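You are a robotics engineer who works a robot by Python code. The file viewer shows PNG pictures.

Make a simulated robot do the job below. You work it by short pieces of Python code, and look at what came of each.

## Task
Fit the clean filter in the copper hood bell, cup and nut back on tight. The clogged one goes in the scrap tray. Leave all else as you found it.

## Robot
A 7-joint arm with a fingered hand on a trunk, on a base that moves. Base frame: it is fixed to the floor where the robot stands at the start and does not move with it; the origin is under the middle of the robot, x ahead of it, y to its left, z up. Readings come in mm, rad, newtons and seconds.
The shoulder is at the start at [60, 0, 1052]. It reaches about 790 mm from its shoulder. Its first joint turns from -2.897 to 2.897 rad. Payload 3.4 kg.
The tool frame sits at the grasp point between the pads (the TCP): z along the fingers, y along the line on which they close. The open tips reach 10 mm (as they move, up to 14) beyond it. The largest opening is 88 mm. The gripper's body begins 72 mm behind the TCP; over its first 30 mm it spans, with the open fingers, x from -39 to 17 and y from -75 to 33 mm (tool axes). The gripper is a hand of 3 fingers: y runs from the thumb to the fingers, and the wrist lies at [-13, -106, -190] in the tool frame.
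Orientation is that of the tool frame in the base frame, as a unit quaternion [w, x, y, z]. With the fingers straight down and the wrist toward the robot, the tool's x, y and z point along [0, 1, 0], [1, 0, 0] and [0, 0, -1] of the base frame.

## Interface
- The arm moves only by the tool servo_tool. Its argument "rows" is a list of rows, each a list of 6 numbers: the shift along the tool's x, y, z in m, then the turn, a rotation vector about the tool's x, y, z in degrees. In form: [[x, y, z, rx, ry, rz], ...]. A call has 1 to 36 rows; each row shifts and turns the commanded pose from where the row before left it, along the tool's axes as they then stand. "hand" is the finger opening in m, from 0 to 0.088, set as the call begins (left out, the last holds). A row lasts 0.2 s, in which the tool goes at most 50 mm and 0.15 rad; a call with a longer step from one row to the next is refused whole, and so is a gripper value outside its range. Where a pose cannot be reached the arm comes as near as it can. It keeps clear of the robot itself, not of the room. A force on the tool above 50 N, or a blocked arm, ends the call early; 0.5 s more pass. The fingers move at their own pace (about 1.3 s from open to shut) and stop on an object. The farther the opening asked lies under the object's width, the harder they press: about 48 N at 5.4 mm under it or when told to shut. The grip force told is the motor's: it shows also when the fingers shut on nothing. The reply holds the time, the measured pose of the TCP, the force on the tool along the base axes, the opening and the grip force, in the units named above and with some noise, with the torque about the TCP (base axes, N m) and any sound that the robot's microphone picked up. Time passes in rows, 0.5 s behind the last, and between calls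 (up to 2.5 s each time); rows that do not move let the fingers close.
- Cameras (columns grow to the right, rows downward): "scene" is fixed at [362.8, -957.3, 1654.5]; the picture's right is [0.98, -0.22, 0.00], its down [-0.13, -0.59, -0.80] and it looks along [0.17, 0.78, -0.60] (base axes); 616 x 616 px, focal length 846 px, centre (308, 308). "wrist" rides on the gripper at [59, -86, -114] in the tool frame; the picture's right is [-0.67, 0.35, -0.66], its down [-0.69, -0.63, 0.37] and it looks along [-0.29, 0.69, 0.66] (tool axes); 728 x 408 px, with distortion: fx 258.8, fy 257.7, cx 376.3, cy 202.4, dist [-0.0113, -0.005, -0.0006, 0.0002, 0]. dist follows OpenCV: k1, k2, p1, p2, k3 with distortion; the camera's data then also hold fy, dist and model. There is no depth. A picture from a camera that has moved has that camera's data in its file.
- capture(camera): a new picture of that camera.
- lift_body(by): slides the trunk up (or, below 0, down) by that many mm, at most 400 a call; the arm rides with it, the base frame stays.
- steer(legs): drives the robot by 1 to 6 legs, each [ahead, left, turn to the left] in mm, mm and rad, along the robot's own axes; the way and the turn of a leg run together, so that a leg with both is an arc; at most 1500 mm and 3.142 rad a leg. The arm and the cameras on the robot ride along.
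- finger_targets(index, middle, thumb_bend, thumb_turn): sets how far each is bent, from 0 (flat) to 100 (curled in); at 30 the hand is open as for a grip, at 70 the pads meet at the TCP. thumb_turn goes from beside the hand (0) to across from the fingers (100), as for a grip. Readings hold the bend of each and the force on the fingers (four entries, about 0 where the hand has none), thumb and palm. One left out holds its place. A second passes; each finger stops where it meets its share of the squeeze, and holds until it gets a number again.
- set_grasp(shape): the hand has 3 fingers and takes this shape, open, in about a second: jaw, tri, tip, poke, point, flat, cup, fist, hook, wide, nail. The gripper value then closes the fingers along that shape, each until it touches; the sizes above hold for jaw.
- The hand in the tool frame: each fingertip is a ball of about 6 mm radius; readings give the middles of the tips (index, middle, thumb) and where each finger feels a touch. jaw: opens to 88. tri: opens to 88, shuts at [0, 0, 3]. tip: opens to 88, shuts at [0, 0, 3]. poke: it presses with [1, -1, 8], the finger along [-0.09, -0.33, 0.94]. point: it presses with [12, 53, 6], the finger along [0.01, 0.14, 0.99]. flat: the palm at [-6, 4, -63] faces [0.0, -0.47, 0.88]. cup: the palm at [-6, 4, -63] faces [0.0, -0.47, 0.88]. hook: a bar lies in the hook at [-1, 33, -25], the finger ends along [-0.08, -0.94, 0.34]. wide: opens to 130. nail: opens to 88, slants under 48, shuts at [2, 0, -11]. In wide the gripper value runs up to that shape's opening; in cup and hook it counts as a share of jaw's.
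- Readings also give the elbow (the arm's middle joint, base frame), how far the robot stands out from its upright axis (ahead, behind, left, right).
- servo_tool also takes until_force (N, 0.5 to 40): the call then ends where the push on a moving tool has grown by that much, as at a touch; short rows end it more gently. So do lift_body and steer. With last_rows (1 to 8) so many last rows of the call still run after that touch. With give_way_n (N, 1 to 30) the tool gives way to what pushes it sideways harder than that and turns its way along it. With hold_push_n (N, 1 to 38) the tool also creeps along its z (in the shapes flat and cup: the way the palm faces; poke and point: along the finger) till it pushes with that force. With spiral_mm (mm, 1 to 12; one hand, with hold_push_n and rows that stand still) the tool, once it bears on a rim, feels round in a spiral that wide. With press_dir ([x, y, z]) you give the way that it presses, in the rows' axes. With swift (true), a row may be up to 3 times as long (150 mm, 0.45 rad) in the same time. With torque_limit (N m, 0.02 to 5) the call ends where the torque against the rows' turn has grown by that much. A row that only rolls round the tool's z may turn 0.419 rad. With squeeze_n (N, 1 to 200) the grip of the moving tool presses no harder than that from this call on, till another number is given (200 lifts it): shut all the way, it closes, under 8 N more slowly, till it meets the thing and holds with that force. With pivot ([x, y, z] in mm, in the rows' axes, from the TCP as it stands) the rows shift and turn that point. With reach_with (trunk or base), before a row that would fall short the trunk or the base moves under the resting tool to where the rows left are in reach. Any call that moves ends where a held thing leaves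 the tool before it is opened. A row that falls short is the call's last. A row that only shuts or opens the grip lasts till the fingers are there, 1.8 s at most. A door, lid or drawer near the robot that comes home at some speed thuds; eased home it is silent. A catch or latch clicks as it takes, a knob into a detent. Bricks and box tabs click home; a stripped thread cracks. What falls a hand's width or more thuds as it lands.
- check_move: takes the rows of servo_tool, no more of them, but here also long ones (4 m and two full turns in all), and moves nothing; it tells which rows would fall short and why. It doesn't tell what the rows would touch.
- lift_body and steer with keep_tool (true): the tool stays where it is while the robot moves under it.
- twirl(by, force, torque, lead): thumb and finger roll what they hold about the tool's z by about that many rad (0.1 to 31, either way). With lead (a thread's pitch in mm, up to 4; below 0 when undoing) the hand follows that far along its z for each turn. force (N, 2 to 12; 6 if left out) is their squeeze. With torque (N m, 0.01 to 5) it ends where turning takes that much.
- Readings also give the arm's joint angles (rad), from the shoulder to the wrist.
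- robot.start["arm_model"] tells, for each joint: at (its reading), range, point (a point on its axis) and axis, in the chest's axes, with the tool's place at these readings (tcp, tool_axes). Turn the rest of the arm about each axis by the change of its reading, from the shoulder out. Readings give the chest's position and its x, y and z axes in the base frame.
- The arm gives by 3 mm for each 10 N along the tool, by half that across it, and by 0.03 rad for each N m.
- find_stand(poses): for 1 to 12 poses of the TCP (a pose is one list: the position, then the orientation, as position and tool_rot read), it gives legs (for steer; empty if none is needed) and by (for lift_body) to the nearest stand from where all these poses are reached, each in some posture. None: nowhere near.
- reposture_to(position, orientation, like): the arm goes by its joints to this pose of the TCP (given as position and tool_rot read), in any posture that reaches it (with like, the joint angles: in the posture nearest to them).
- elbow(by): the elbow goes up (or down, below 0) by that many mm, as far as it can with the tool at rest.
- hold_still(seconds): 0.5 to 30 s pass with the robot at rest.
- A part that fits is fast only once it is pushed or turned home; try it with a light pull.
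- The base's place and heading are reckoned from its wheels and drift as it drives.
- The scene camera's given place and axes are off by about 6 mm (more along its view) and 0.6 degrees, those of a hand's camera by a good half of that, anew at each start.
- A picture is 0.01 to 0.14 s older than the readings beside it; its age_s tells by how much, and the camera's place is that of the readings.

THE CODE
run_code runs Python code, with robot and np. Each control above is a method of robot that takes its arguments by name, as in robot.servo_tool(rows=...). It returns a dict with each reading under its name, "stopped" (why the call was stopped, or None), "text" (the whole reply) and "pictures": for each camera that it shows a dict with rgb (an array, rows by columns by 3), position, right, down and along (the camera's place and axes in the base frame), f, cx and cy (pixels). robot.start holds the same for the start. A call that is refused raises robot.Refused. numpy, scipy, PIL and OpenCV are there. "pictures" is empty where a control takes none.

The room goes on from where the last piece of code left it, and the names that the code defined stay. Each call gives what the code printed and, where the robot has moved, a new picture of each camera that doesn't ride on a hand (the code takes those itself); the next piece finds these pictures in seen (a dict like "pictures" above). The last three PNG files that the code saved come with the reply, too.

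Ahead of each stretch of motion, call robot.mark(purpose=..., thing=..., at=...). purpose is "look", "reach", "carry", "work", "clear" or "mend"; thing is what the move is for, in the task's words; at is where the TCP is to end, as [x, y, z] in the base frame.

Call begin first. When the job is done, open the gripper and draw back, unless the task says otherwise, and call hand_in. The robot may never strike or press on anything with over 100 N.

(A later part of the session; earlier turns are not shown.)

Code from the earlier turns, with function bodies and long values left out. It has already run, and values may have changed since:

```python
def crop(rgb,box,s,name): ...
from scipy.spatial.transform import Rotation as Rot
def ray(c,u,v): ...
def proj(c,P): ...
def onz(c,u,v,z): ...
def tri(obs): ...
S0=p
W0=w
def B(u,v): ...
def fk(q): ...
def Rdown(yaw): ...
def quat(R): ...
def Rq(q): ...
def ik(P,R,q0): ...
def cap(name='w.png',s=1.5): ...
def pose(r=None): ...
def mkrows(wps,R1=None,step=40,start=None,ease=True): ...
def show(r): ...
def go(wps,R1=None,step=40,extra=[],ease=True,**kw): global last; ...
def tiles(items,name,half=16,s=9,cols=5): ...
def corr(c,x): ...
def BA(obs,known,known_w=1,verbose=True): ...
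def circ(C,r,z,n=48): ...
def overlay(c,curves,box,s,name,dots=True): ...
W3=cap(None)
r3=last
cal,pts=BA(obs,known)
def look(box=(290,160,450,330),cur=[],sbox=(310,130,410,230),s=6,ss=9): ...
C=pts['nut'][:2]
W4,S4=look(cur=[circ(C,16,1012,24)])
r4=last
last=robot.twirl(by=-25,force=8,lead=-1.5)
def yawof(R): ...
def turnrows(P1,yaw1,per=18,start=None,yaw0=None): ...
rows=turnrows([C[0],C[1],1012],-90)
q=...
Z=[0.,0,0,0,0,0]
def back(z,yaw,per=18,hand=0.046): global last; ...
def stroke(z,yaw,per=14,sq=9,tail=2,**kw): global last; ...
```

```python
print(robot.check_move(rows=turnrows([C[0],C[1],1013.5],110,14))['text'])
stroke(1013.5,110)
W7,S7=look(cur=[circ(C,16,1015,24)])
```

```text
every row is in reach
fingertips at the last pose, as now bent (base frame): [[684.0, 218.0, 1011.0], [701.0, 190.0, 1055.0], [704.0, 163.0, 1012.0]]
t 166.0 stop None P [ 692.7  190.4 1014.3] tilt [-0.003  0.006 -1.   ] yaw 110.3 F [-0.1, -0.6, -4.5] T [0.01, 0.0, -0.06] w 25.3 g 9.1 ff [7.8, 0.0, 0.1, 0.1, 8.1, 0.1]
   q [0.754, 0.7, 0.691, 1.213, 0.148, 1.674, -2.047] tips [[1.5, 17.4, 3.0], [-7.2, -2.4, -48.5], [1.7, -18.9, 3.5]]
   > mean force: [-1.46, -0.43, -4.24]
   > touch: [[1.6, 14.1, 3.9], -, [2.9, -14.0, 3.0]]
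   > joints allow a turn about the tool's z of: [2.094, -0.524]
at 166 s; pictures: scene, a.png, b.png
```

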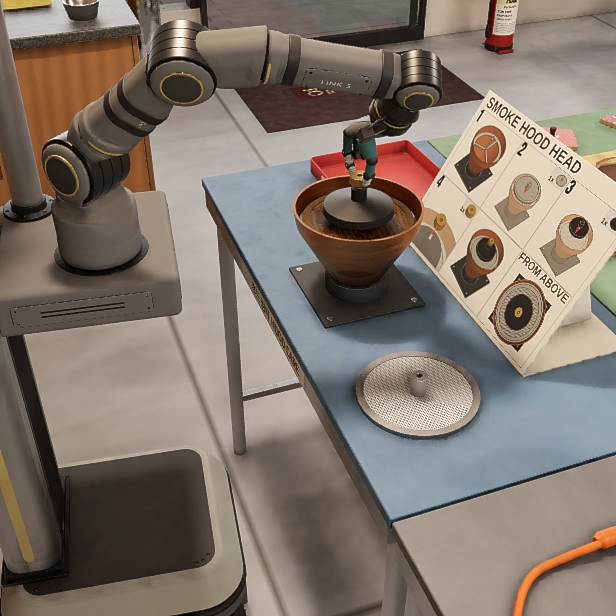

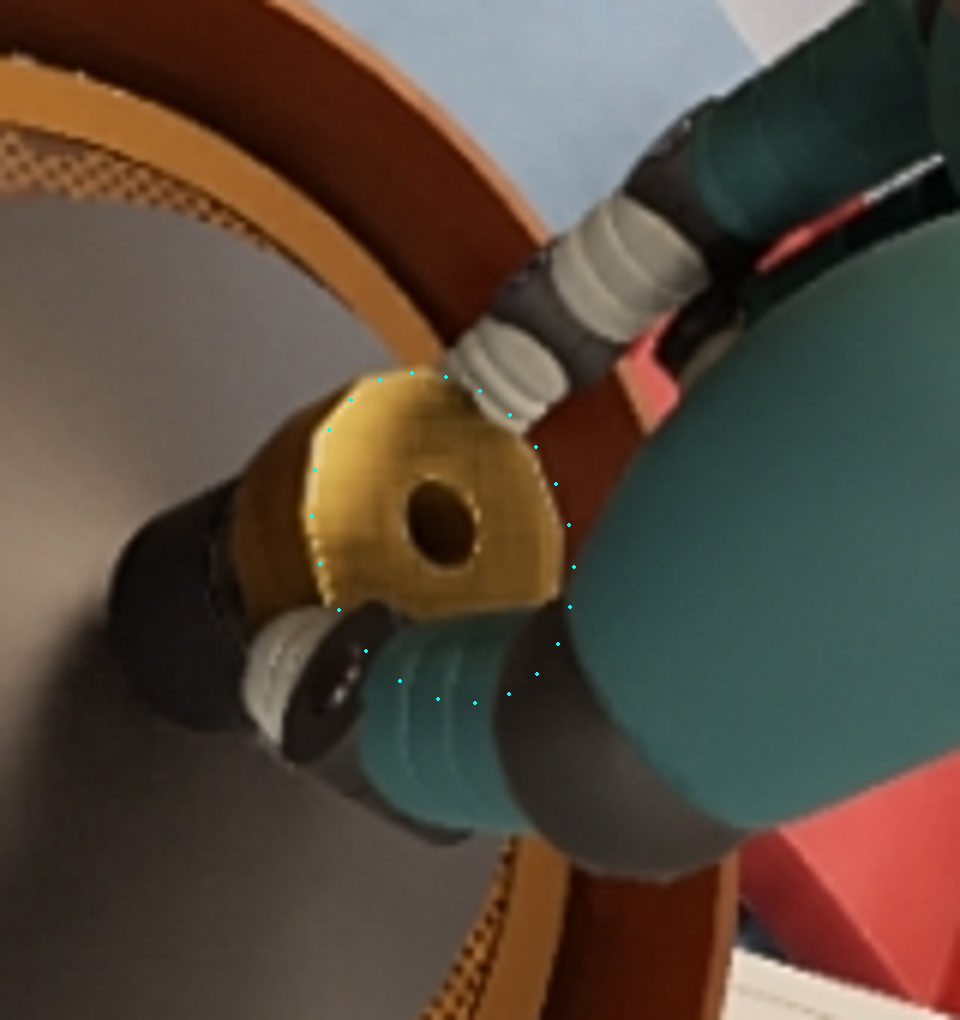

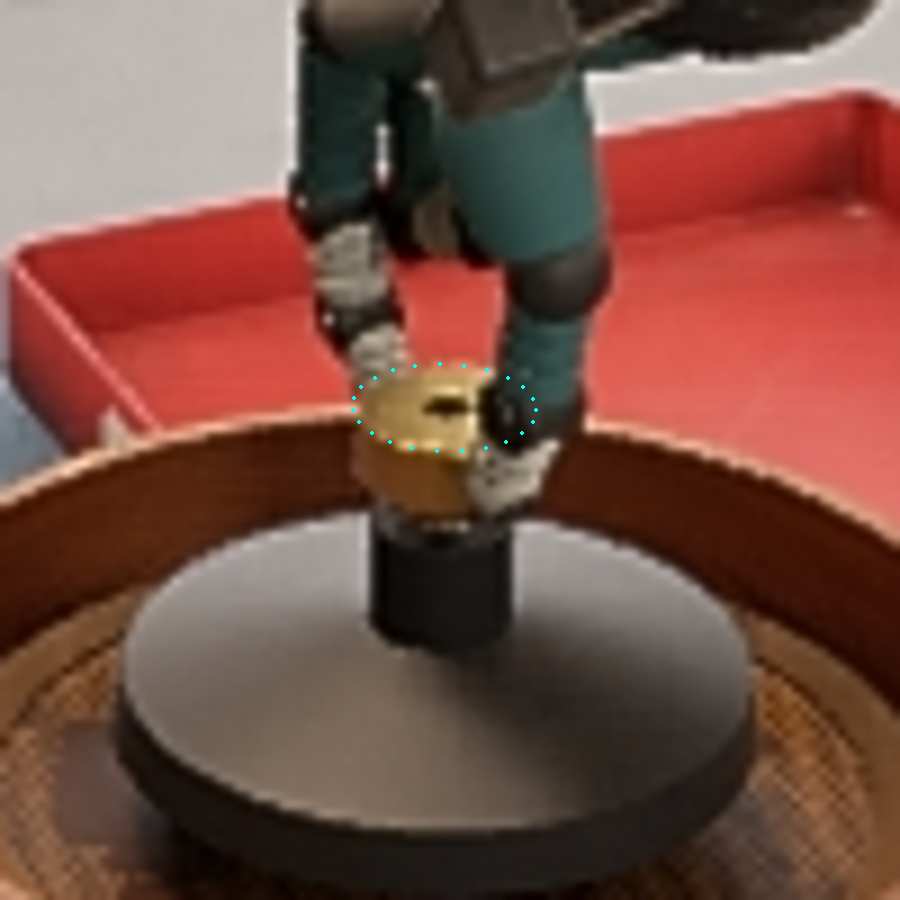

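```python
def back(z,yaw,per=18,hand=0.044):
    global last
    last=robot.servo_tool(rows=[Z]+turnrows([C[0],C[1],z],yaw,per),hand=hand);show(last)
zn=1011.5;nst=1
for i in range(4):
    zn+=0.63
    back(zn,-70)
    stroke(zn+2.0,110);nst+=1
    if last['stopped'] or last['mean force'][2]>-1.5: break
print(nst,zn)
W7,S7=look(cur=[circ(C,16,1015,24)])
```

```text
t 170.7 stop None P [ 693.8  192.7 1012.9] tilt [ 0.002 -0.01  -1.   ] yaw -70.1 F [0.7, 0.2, -0.3] T [0.02, -0.04, -0.02] w 43.8 g 0.2 ff [0.1, 0.1, 0.0, 0.0, 0.0, 0.0]
   q [0.894, 0.284, 1.117, 1.874, -0.981, 1.232, 1.817] tips [[-0.2, 27.1, 2.9], [-6.7, -3.0, -39.9], [0.1, -29.2, 3.2]]
   > joints allow a turn about the tool's z of: [1.571, -0.873]
t 175.2 stop None P [ 693.6  189.1 1012.9] tilt [ 0.009  0.008 -1.   ] yaw 109.6 F [-1.5, -1.3, -0.1] T [0.04, 0.04, -0.06] w 24.6 g 8.8 ff [7.7, 0.0, 0.0, 0.0, 8.1, 0.0]
   q [0.771, 0.696, 0.705, 1.225, 0.148, 1.655, -2.046] tips [[0.1, 18.8, 2.7], [-6.8, -2.1, -49.0], [2.0, -17.7, 2.4]]
   > mean force: [-2.73, -1.52, 0.32]
   > touch: [[0.9, 15.7, 3.6], -, [-0.3, -13.8, 2.9]]
   > joints allow a turn about the tool's z of: [2.094, -0.524]
2 1012.13
at 175 s; pictures: scene, a.png, b.png
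```

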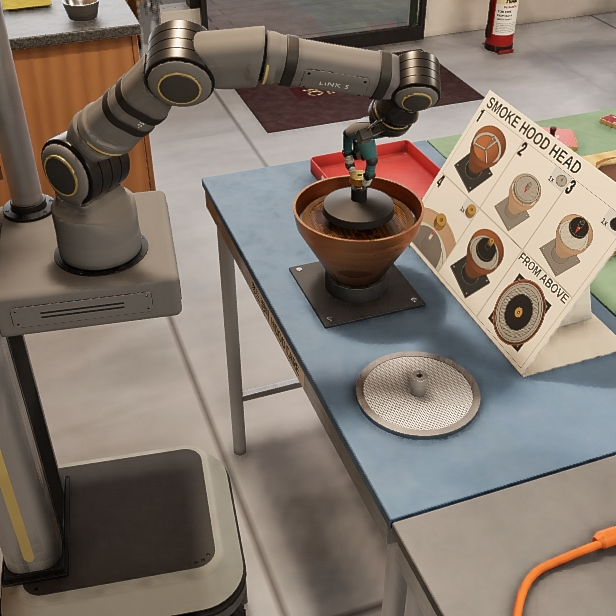

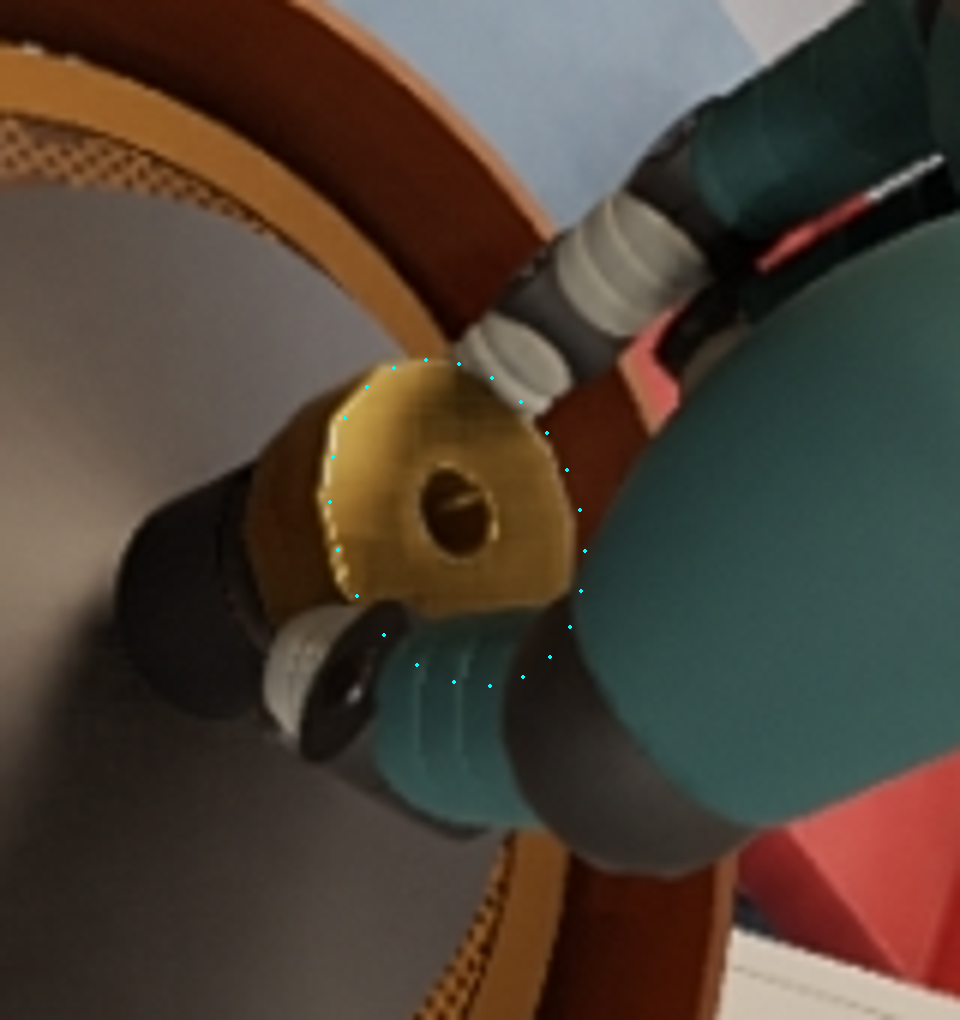

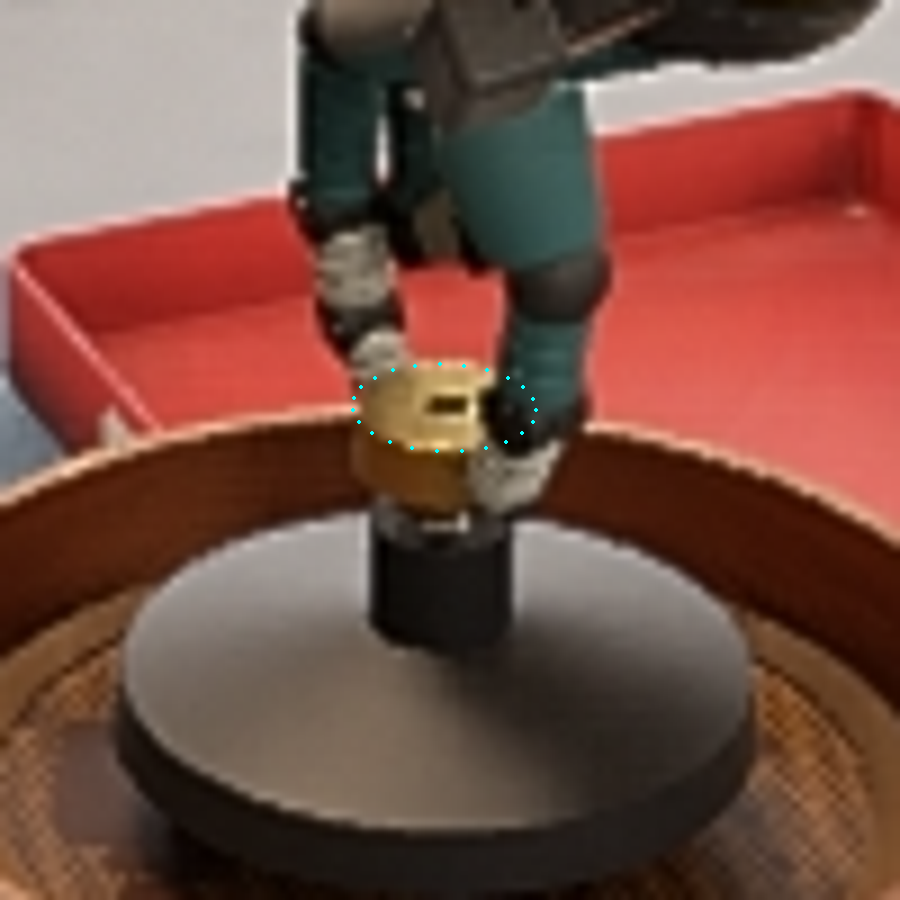

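```python
def campose(w):
    A=np.array([w['right'],w['down'],w['along']]).T
    return np.array(w['position']),A
# camera mount from the start readings
Pc,Ac=campose(W3);P3,R3=pose(r3)
mR=R3.T@Ac;mP=R3.T@(Pc-P3);print(mP,mR)
def tcp_from_cam(w):
    Pc,Ac=campose(w);R=Ac@mR.T;return Pc-R@mP,R
for i in range(5):
    w=cap(None);P,R=tcp_from_cam(w);print(P.round(1),R[:,2].round(4),yawof(R).round(2))
for i in range(3): print(robot.check_move(rows=[Z])['text'])
P,R=pose();print([ (P+R@t).round(1) for t in last['fingertips']])
print(robot.check_move(rows=[Z]).keys())
```

```text
[  57.95015119  -86.7702939  -112.80503568] [[-0.66825552 -0.68715591 -0.28514445]
 [ 0.35111243 -0.62923455  0.69329193]
 [-0.65586077  0.36317738  0.66178687]]
[ 691.6  188.9 1013. ] [ 0.007   0.0084 -0.9999] 109.39
[ 691.6  188.9 1013. ] [ 0.007   0.0084 -0.9999] 109.39
[ 691.6  188.9 1013. ] [ 0.007   0.0084 -0.9999] 109.39
[ 691.6  188.9 1013. ] [ 0.007   0.0084 -0.9999] 109.39
[ 691.6  188.9 1013. ] [ 0.007   0.0084 -0.9999] 109.39
every row is in reach
fingertips at the last pose, as now bent (base frame): [[687.0, 207.0, 1011.0], [701.0, 189.0, 1063.0], [700.0, 172.0, 1012.0]]
every row is in reach
fingertips at the last pose, as now bent (base frame): [[687.0, 207.0, 1011.0], [701.0, 189.0, 1063.0], [700.0, 172.0, 1012.0]]
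every row is in reach
fingertips at the last pose, as now bent (base frame): [[687.0, 207.0, 1011.0], [701.0, 189.0, 1063.0], [700.0, 172.0, 1012.0]]
[array([ 687.2,  206.8, 1010.3]), array([ 700.3,  189. , 1062. ]), array([ 697.7,  171.8, 1010.4])]
dict_keys(['stopped', 'text', 'every row is in reach', 'fingertips at the last pose, as now bent (base frame)', 'pictures'])
at 175 s; pictures: scene
```

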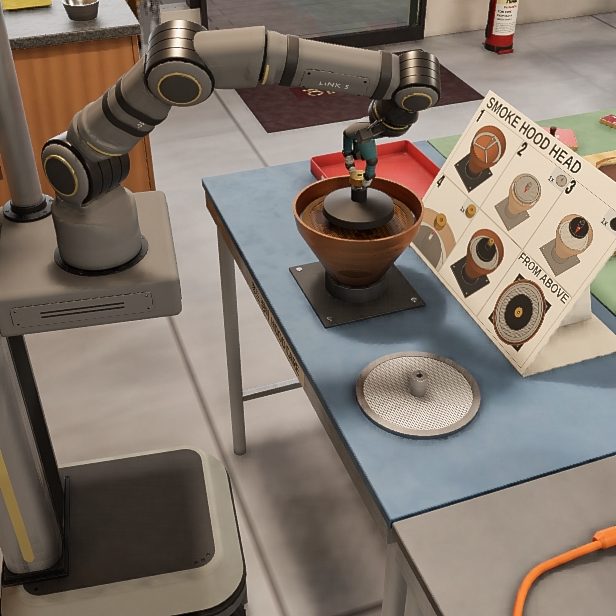

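```python
import time
KEY='fingertips at the last pose, as now bent (base frame)'
def tipsat(rows,n=5):
    P,R=pose();Rn=R.copy()
    for row in rows: Rn=Rn@Rot.from_rotvec(row[3:],degrees=True).as_matrix()
    acc=[]
    for d in (np.arange(n)+0.5)/n-0.5:
        c=robot.check_move(rows=rows+[[float(x) for x in Rn.T@np.ones(3)*d/1000]+[0,0,0]])
        acc.append(np.array(c[KEY])-d)
    return np.mean(acc,0),c['text'].split('\n')[0]
t0=time.time()
a,_=tipsat([]);b,m=tipsat([[0,0,0,0,0,180.]]);c_,m2=tipsat([[0,0,-0.1,0,0,0]]);d_,m3=tipsat([[0,0.1,0,0,0,0]])
print(time.time()-t0,m,m2,m3)
print(a,(a+b)/2,(a-c_)/100,(d_-a)/100,sep='\n')
mP=np.array([59,-86,-114.])
for w_,r_ in [(W3,r3),(W4,r4),(W7,last),(W0,robot.start)]:
    Pc,Ac=campose(w_);P,R=pose(r_);print(R.T@(Pc-P), Rot.from_matrix(mR.T@R.T@Ac).as_rotvec().round(4))
```

```text
3.253748655319214 every row is in reach every row is in reach every row is in reach
[[ 687.4  206.6 1011. ]
 [ 701.   189.  1063. ]
 [ 699.8  171.8 1011.8]]
[[ 693.8  188.7 1010.9]
 [ 693.8  188.5 1063. ]
 [ 693.7  188.7 1011.9]]
[[ 0.     0.006 -1.   ]
 [-0.002  0.008 -1.   ]
 [-0.002  0.006 -1.   ]]
[[-0.34   0.94   0.006]
 [-0.338  0.94   0.006]
 [-0.338  0.94   0.006]]
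[  57.95015119  -86.7702939  -112.80503568] [ 0. -0. -0.]
[  58.92188507  -85.1634433  -112.84240952] [-0.0018  0.0015  0.0013]
[  60.04527484  -86.215044   -112.92329767] [-0.0006  0.0012  0.0036]
[  58.53906576  -86.26093424 -113.76101707] [0.0042 0.0042 0.0046]
at 175 s; pictures: scene
```

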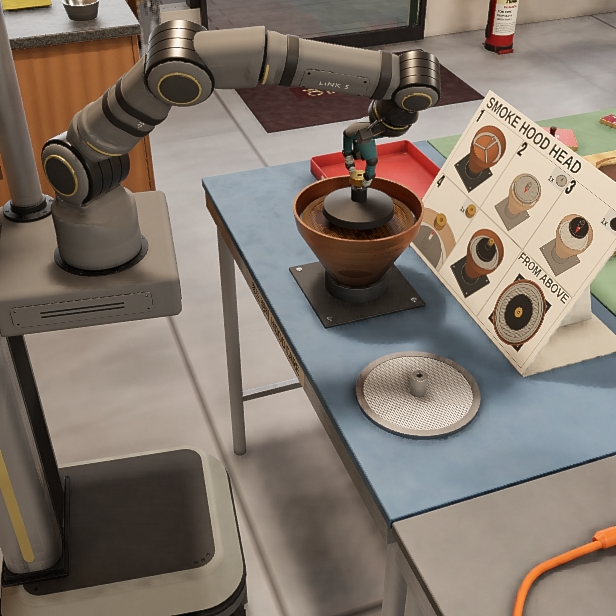

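```python
def cmdpose():
    P,R=pose()
    a,_=tipsat([]);c_,m2=tipsat([[0,0,-0.1,0,0,0]]);d_,m3=tipsat([[0,-0.06,-0.1,0,0,0]])
    z=(a-c_).mean(0)/100;y=(c_-d_).mean(0)/60
    z/=np.linalg.norm(z);y-=z*(y@z);y/=np.linalg.norm(y)
    Rc=np.array([np.cross(y,z),y,z]).T
    Pc=(a-np.array(last['fingertips'])@Rc.T).mean(0)
    if 'every' not in m2 or 'every' not in m3: print('cmdpose: out of reach',m2,m3)
    return Pc,Rc
def advance(st,rows):
    P,R=st;P=P.copy()
    for row in rows:
        P=P+R@np.array(row[:3])*1000;R=R@Rot.from_rotvec(row[3:],degrees=True).as_matrix()
    return P,R
CMD=cmdpose();print(CMD)
CMD=(np.array([693.8,188.7,CMD[0][2]]),CMD[1])
def servo(rows,**kw):
    global last,CMD
    last=robot.servo_tool(rows=rows,**kw);show(last)
    if last['stopped'] or any(k in kw for k in('hold_push_n','give_way_n','reach_with')): CMD=cmdpose();print('   resync',CMD[0].round(1),CMD[1][:,2].round(3))
    else: CMD=advance(CMD,rows);print('   meas-cmd',(pose()[0]-CMD[0]).round(1))
    return last
def go(wps,R1=None,step=40,extra=[],pre=[],ease=True,**kw):
    return servo(pre+mkrows(wps,R1,step,start=CMD,ease=ease)+extra,**kw)
def back(z,yaw,per=18,hand=0.044):
    servo([Z]+turnrows([C[0],C[1],z],yaw,per,start=CMD),hand=hand)
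def stroke(z,yaw,per=14,sq=9,tail=2,**kw):
    servo([Z]+turnrows([C[0],C[1],z],yaw,per,start=CMD)+[Z]*tail,hand=0.0,squeeze_n=sq,**kw)
go([[C[0],C[1],CMD[0][2]+2]],Rdown(110),step=1.5,extra=[Z,Z])
```

```text
cmdpose: out of reach every row is in reach would fall short: row 1, 2 (row 1: joint 6 at its end (1 is at the shoulder); short by 32.0 mm and 0.0 rad; the last pose is in reach with the trunk moved by 50.0 mm; with reach_with the robot looks for a place from which the rows are in reach)
(array([ 694.46006585,  189.01478493, 1013.96768029]), array([[-9.41086814e-01, -3.38162434e-01, -1.33330252e-03],
       [-3.38163585e-01,  9.41063732e-01,  6.66651260e-03],
       [-9.99641481e-04,  6.72464146e-03, -9.99976890e-01]]))
t 176.6 stop None P [ 692.9  188.4 1013.8] tilt [ 0.003 -0.004 -1.   ] yaw 109.9 F [-1.6, -2.1, -3.9] T [-0.02, 0.01, -0.01] w 24.1 g 8.8 ff [6.2, 0.0, 0.0, 0.1, 8.6, 0.0]
   q [0.766, 0.695, 0.707, 1.223, 0.14, 1.662, -2.039] tips [[0.5, 17.9, 3.5], [-6.8, -2.1, -49.0], [0.3, -19.1, 3.1]]
   > mean force: [-0.73, -3.82, -2.76]
   > touch: [[1.1, 14.7, 2.8], -, [-0.2, -15.5, 2.9]]
   > joints allow a turn about the tool's z of: [2.094, -0.524]
   meas-cmd [-0.3 -2.2 -2.2]
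at 177 s; pictures: scene
```

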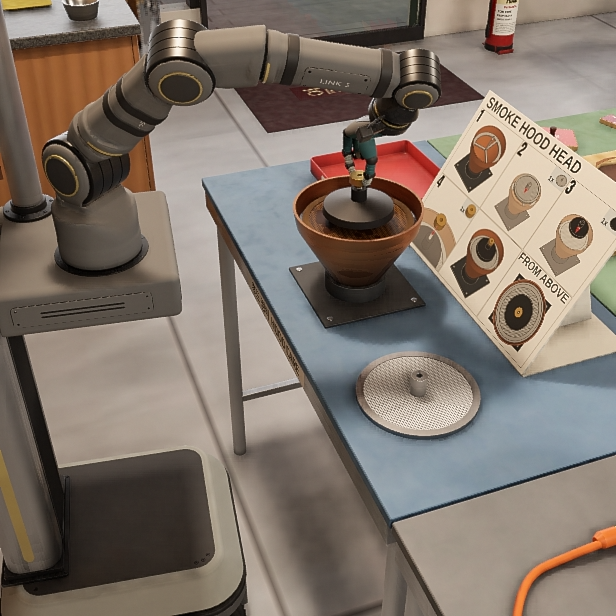

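```python
C=np.array([693.0,189.9])
for i in range(4):
    zn+=0.63
    back(zn,-70)
    stroke(zn+3.2,110);nst+=1
    if last['stopped'] or last['mean force'][2]>-1.2: break
print(nst,zn)
W7,S7=look(cur=[circ(C,16,1015,24)])
```

```text
t 181.1 stop None P [ 692.7  190.  1013.8] tilt [-0.     0.002 -1.   ] yaw -70.1 F [0.1, -0.1, 0.9] T [-0.01, 0.01, 0.02] w 44.6 g 0.1 ff [0.0, 0.0, 0.0, 0.1, 0.1, 0.0]
   q [1.852, -0.564, 1.663, 1.88, -0.023, 0.902, 1.155] tips [[0.4, 28.1, 2.9], [-7.8, -2.7, -40.7], [0.2, -29.0, 3.4]]
   > joints allow a turn about the tool's z of: [1.571, -3.665]
   meas-cmd [-0.3  0.1  1. ]
t 185.3 stop None P [ 694.1  189.8 1014.3] tilt [-0.002 -0.    -1.   ] yaw 110.0 F [1.2, -1.8, -0.8] T [-0.02, 0.0, 0.01] w 22.4 g 8.6 ff [8.3, 0.0, 0.0, 0.0, 8.7, 0.0]
   q [0.778, 0.71, 0.737, 1.213, 0.119, 1.669, -2.028] tips [[-0.7, 17.8, 3.6], [-7.1, -3.2, -49.0], [0.8, -19.4, 2.9]]
   > mean force: [0.08, -0.51, -0.35]
   > touch: [[0.5, 14.1, 4.1], -, [0.2, -15.1, 2.7]]
   > joints allow a turn about the tool's z of: [2.094, -0.524]
   meas-cmd [ 1.1 -0.1 -1.7]
3 1012.76
at 185 s; pictures: scene, a.png, b.png
```

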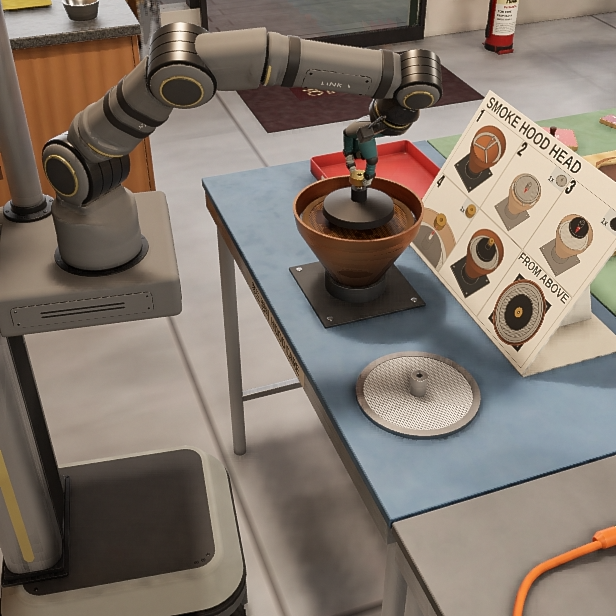

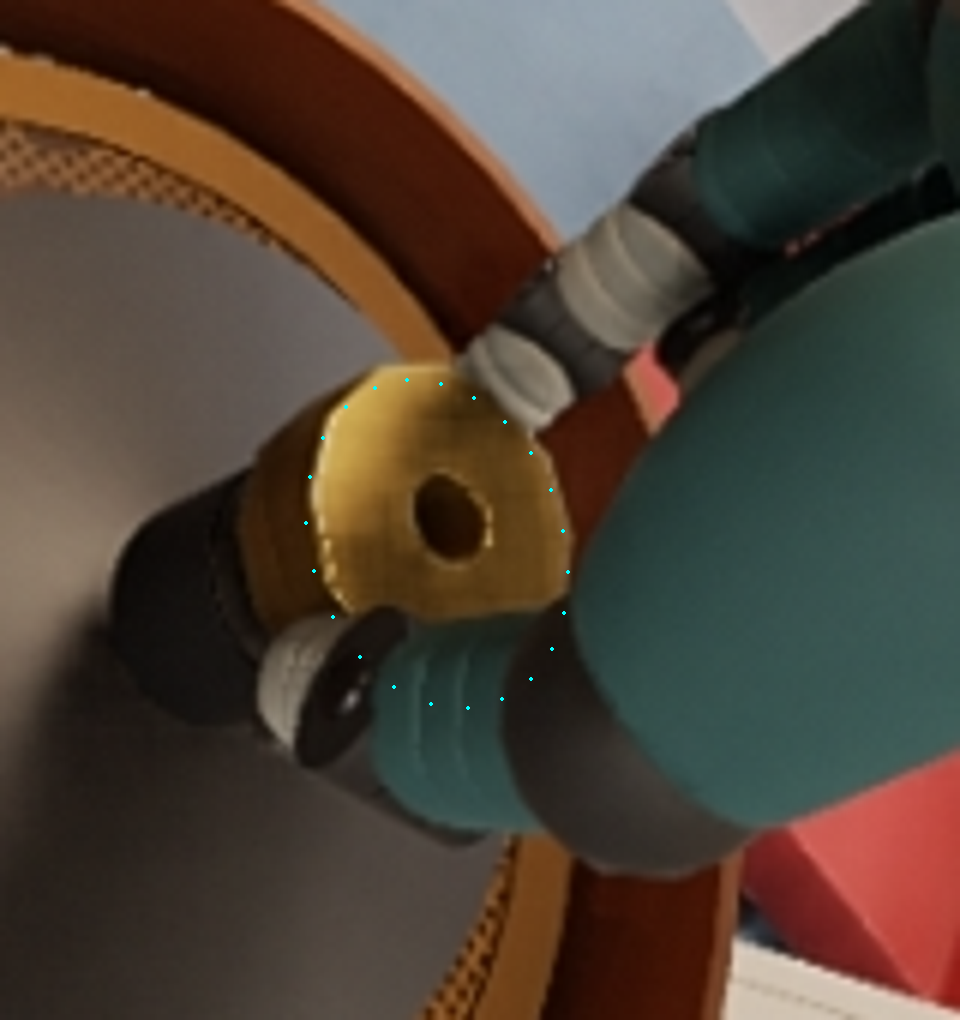

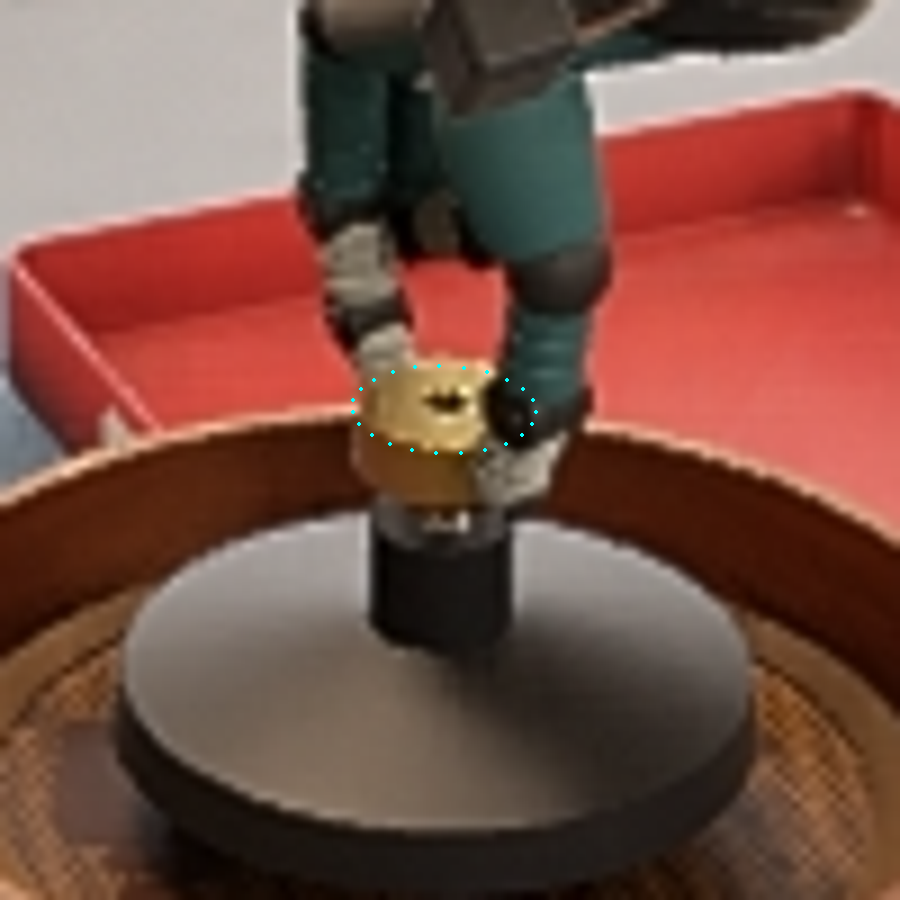

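```python
def cmdpose():
    P,R=pose()
    a,_=tipsat([]);c_,m2=tipsat([[0,0,-0.06,0,0,0]]);d_,m3=tipsat([[0,-0.05,0,0,0,0]])
    sy=1
    if 'every' not in m3: d_,m3=tipsat([[0,0.05,0,0,0,0]]);sy=-1
    z=(a-c_).mean(0)/60;y=sy*(a-d_).mean(0)/50
    if 'every' not in m2 or 'every' not in m3: print('cmdpose: out of reach',m2,m3);z=R[:,2].copy();y=R[:,1].copy()
    z/=np.linalg.norm(z);y-=z*(y@z);y/=np.linalg.norm(y)
    Rc=np.array([np.cross(y,z),y,z]).T
    Pc=(a-np.array(last['fingertips'])@Rc.T).mean(0)
    return Pc,Rc
servo([[0,0,-0.0015,0,0,0]]*8,until_force=3)
W7,S7=look(cur=[circ(C,16,1015,24)])
```

```text
t 186.4 stop stopped in row 3: the force on the tool changed by as much as was asked; the commanded pose now lies on the row's line, as far along as the tool got P [ 694.2  189.8 1014.4] tilt [ 0.    -0.002 -1.   ] yaw 110.3 F [-1.0, -0.2, -2.6] T [-0.01, -0.01, -0.03] w 22.3 g 9.0 ff [8.4, 0.0, 0.0, 0.0, 8.8, 0.0]
   q [0.777, 0.71, 0.737, 1.211, 0.119, 1.669, -2.028] tips [[-0.7, 17.8, 3.6], [-7.1, -3.2, -49.0], [1.4, -18.7, 2.9]]
   > touch: [[0.4, 15.8, 3.7], -, [0.3, -15.3, 3.3]]
   > joints allow a turn about the tool's z of: [2.094, -0.524]
   > stopped in row 3: the force on the tool changed by as much as was asked; the commanded pose now lies on the row's line, as far along as the tool got
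   resync [ 693.1  189.8 1014.8] [ 0.001 -0.002 -1.   ]
at 186 s; pictures: scene, a.png, b.png
```

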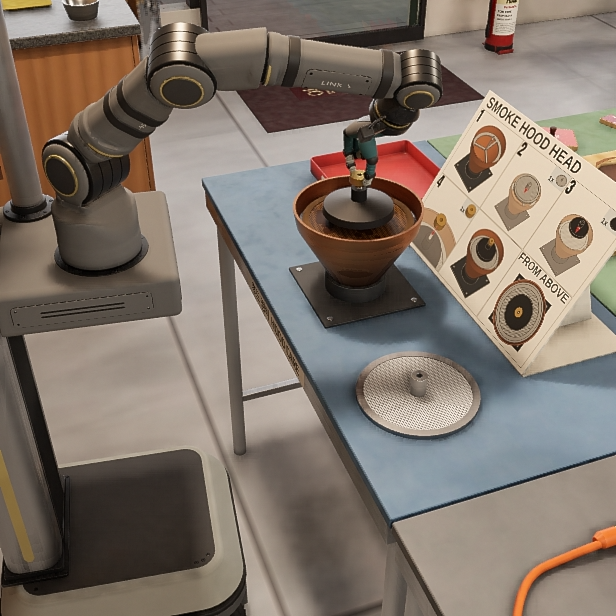

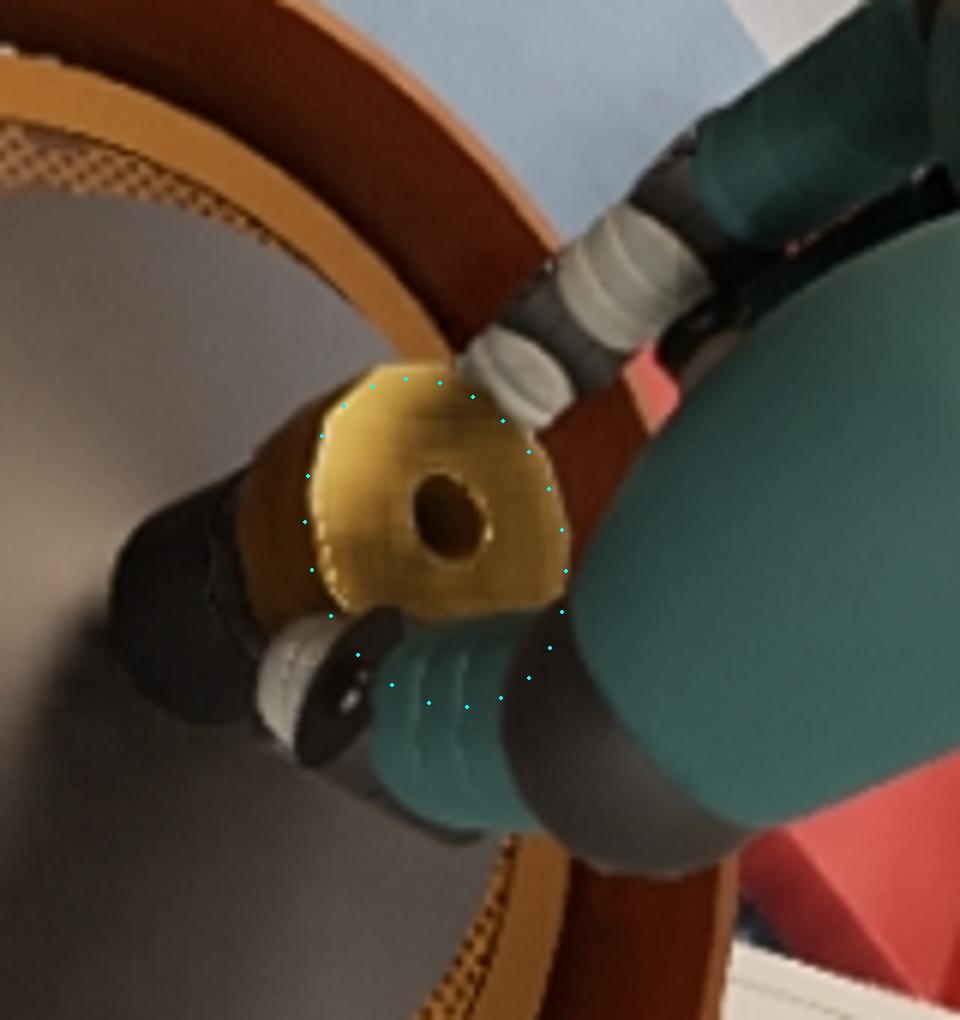

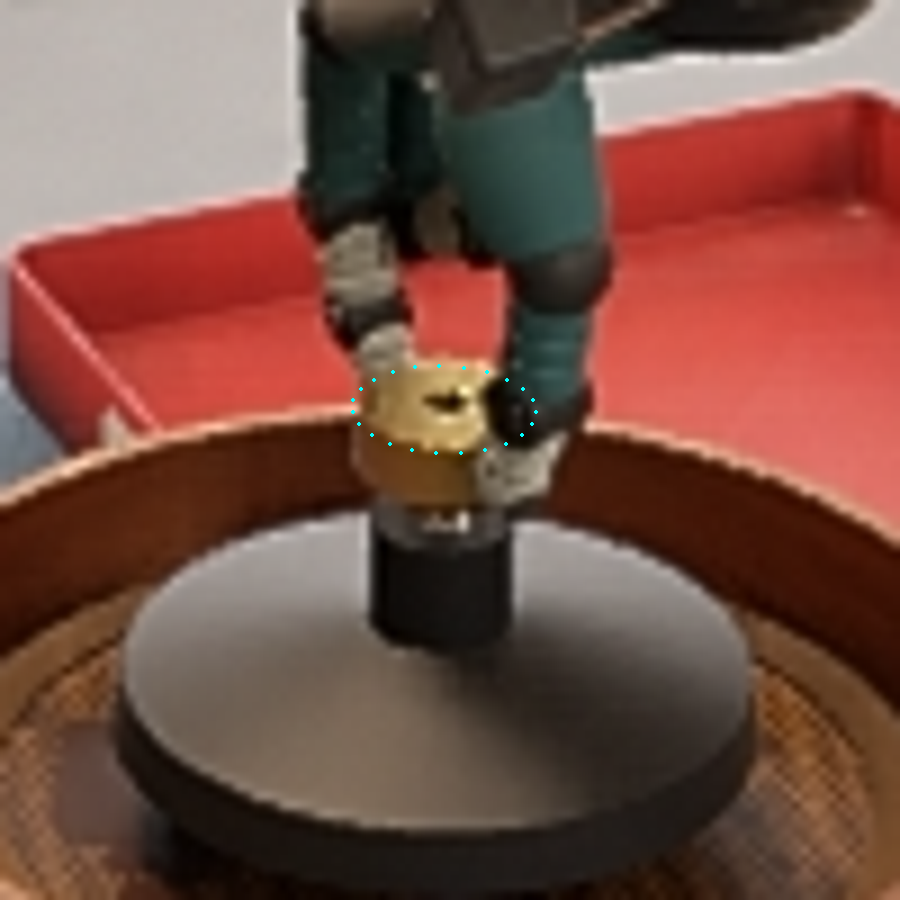

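```python
for i in range(4):
    zn+=0.6
    back(zn-0.5,-70)
    stroke(zn+4.7,110);nst+=1
    if last['stopped'] or last['mean force'][2]>-1.5: break
print(nst,zn)
W7,S7=look(cur=[circ(C,16,1015,24)])
```

```text
t 190.6 stop None P [ 692.5  189.8 1011.7] tilt [ 0.  0. -1.] yaw -70.3 F [0.8, 0.9, 0.2] T [-0.02, 0.02, 0.05] w 44.4 g 0.0 ff [0.0, 0.0, 0.0, 0.0, 0.1, 0.1]
   q [0.935, 0.295, 1.157, 1.876, -0.984, 1.237, 1.817] tips [[-0.5, 28.4, 4.2], [-7.8, -3.6, -40.2], [-0.3, -29.3, 3.1]]
   > joints allow a turn about the tool's z of: [1.571, -0.349]
   meas-cmd [-0.5 -0.1 -1.2]
t 195.2 stop None P [ 693.1  189.4 1016.8] tilt [ 0.002  0.002 -1.   ] yaw 110.1 F [-0.1, 0.5, -1.0] T [-0.02, 0.0, 0.02] w 21.6 g 9.1 ff [8.7, 0.0, 0.0, 0.1, 8.8, 0.1]
   q [0.754, 0.689, 0.688, 1.211, 0.155, 1.677, -2.046] tips [[0.0, 15.9, 4.2], [-7.2, -2.1, -49.5], [-0.2, -20.4, 2.0]]
   > mean force: [0.23, -0.52, -0.46]
   > touch: [[-0.2, 14.3, 3.5], -, [-1.2, -15.1, 3.0]]
   > joints allow a turn about the tool's z of: [2.094, -0.524]
   meas-cmd [ 0.1 -0.5 -1.3]
4 1013.36
at 195 s; pictures: scene, a.png, b.png
```

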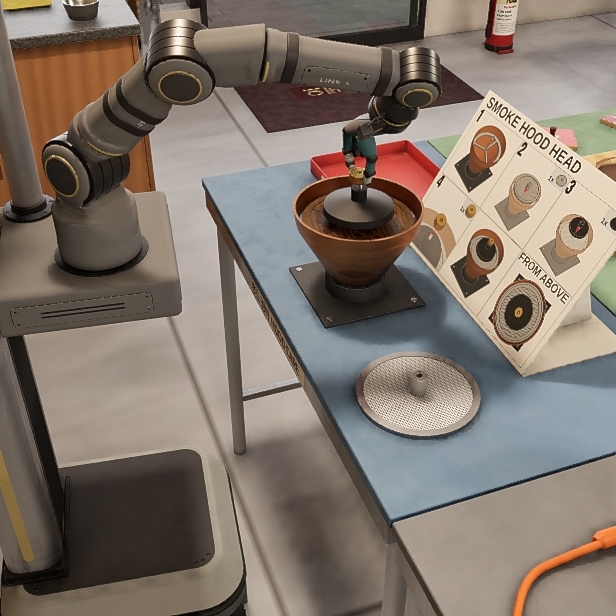

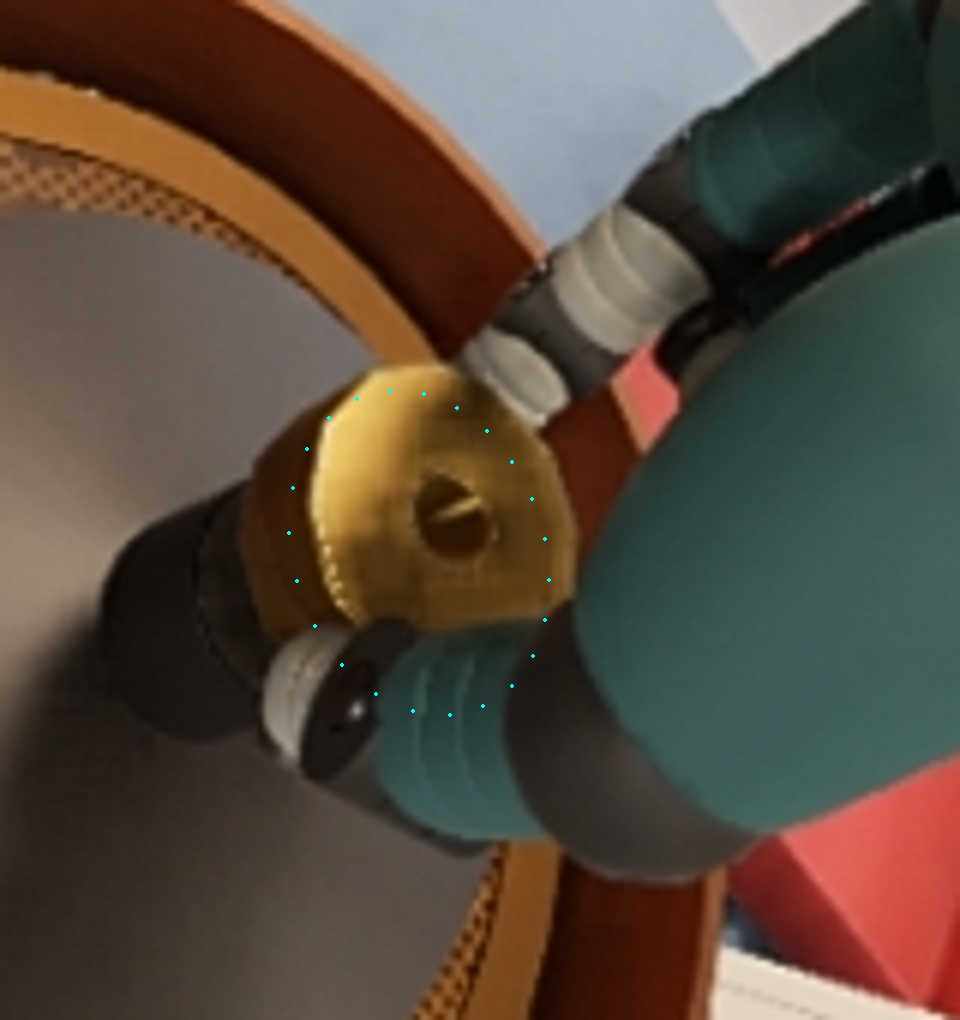

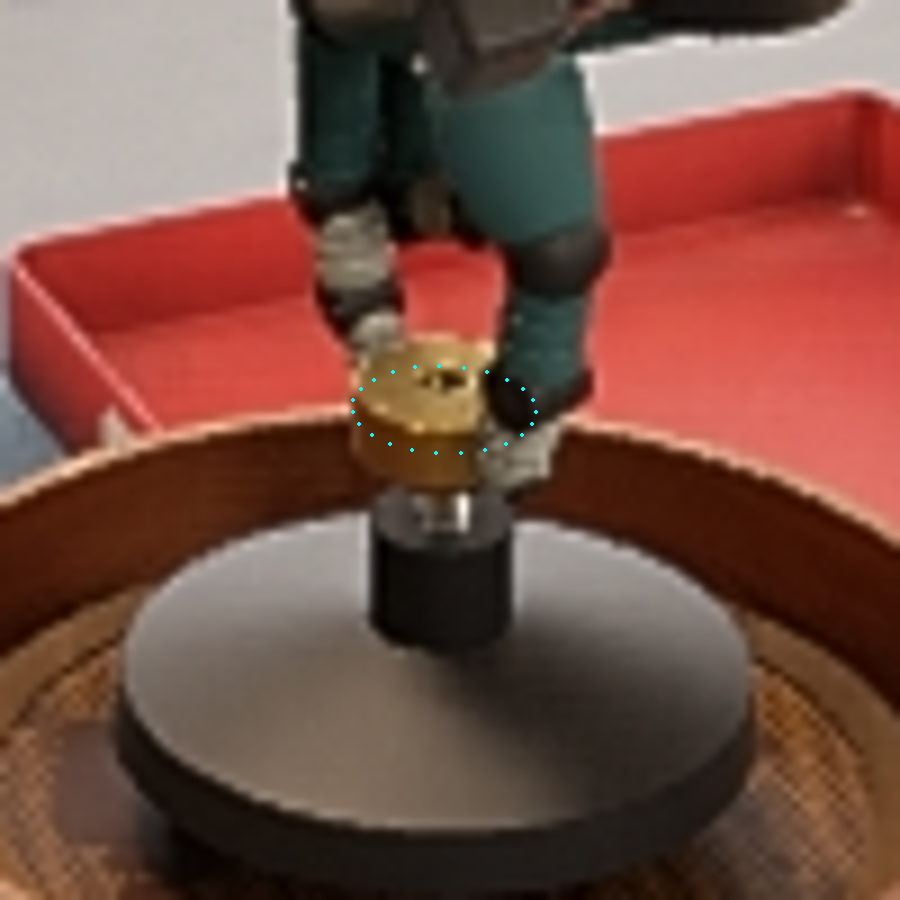

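```python
Wnut=W7;rnut=last
for n,uv in dict(tabfl=(202,179),tabfr=(391,521),tr1=(311,171)).items(): print(n,onz(corr(S0,cal),*uv,798.5).round(1))
NP=np.array([612,515])
robot.mark(purpose='carry',thing='nut',at=[NP[0],NP[1],807])
wp=[[C[0],C[1],1030],[C[0]-3,C[1]+12,1045],[660,330,1020],[622,480,890],[NP[0],NP[1],835],[NP[0],NP[1],818]]
print(robot.check_move(rows=mkrows(wp,Rdown(35),35,start=CMD))['text'])
go(wp,Rdown(35),step=35)
W8=cap('w.png',s=1.5)
```

```text
tabfl [478.6 631.  798.5]
tabfr [ 612.1 -305.2  798.5]
tr1 [709.  619.3 798.5]
every row is in reach
fingertips at the last pose, as now bent (base frame): [[626.0, 525.0, 814.0], [614.0, 508.0, 868.0], [596.0, 504.0, 815.0]]
t 198.7 stop None P [611.3 515.1 819.4] tilt [ 0.003  0.005 -1.   ] yaw 35.1 F [-0.3, 0.2, -0.8] T [-0.05, 0.01, -0.02] w 21.2 g 9.1 ff [8.5, 0.0, 0.1, 0.1, 8.4, 0.0]
   q [-0.264, 0.49, 0.407, 2.222, 0.688, -0.251, -0.771] tips [[0.0, 15.9, 4.2], [-7.2, -2.1, -49.5], [1.3, -19.8, 3.5]]
   > touch: [[0.4, 13.8, 3.9], -, [1.6, -16.3, 3.2]]
   > joints allow a turn about the tool's z of: [5.934, -3.665]
   meas-cmd [-0.7  0.1  1.4]
at 199 s; pictures: scene, w.png
```

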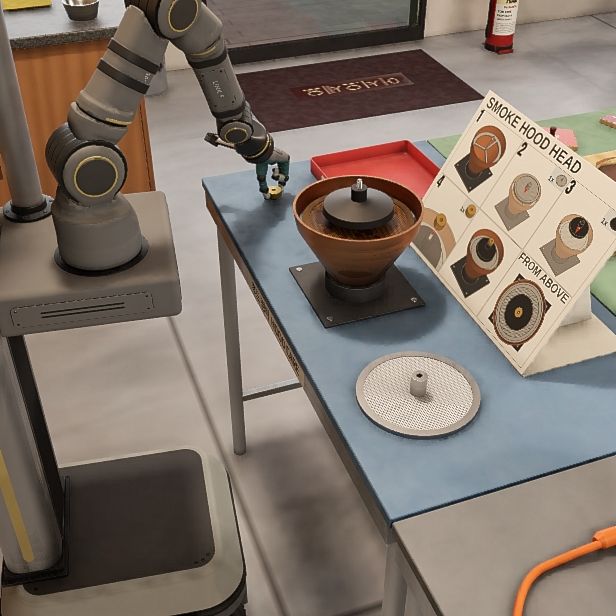

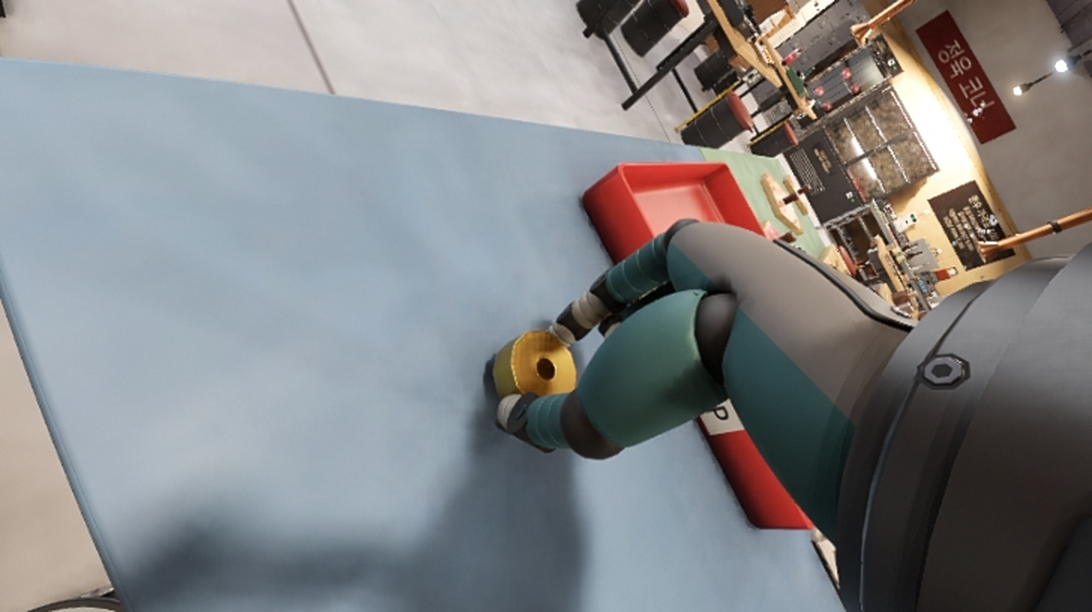

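```python
crop(W8['rgb'],(290,160,450,330),4,'c.png')
servo([[0,0,0.003,0,0,0]]*6,until_force=2)
W9=cap(None);crop(W9['rgb'],(290,160,450,330),4,'d.png')
```

```text
t 199.8 stop stopped in row 3: the force on the tool changed by as much as was asked; the commanded pose now lies on the row's line, as far along as the tool got P [611.7 514.5 814.3] tilt [ 0.005  0.004 -1.   ] yaw 35.2 F [1.3, -0.6, -0.2] T [0.0, -0.02, 0.0] w 20.8 g 9.0 ff [9.2, 0.0, 0.0, 0.1, 8.7, 0.0]
   q [-0.257, 0.506, 0.414, 2.218, 0.672, -0.264, -0.763] tips [[0.0, 15.9, 4.2], [-7.2, -2.1, -49.5], [1.3, -19.8, 3.5]]
   > touch: [[1.1, 14.2, 4.5], -, [1.1, -16.2, 3.3]]
   > joints allow a turn about the tool's z of: [5.934, -3.665]
   > stopped in row 3: the force on the tool changed by as much as was asked; the commanded pose now lies on the row's line, as far along as the tool got
   resync [612.4 515.4 815. ] [ 0.     0.001 -1.   ]
at 200 s; pictures: scene, c.png, d.png
```

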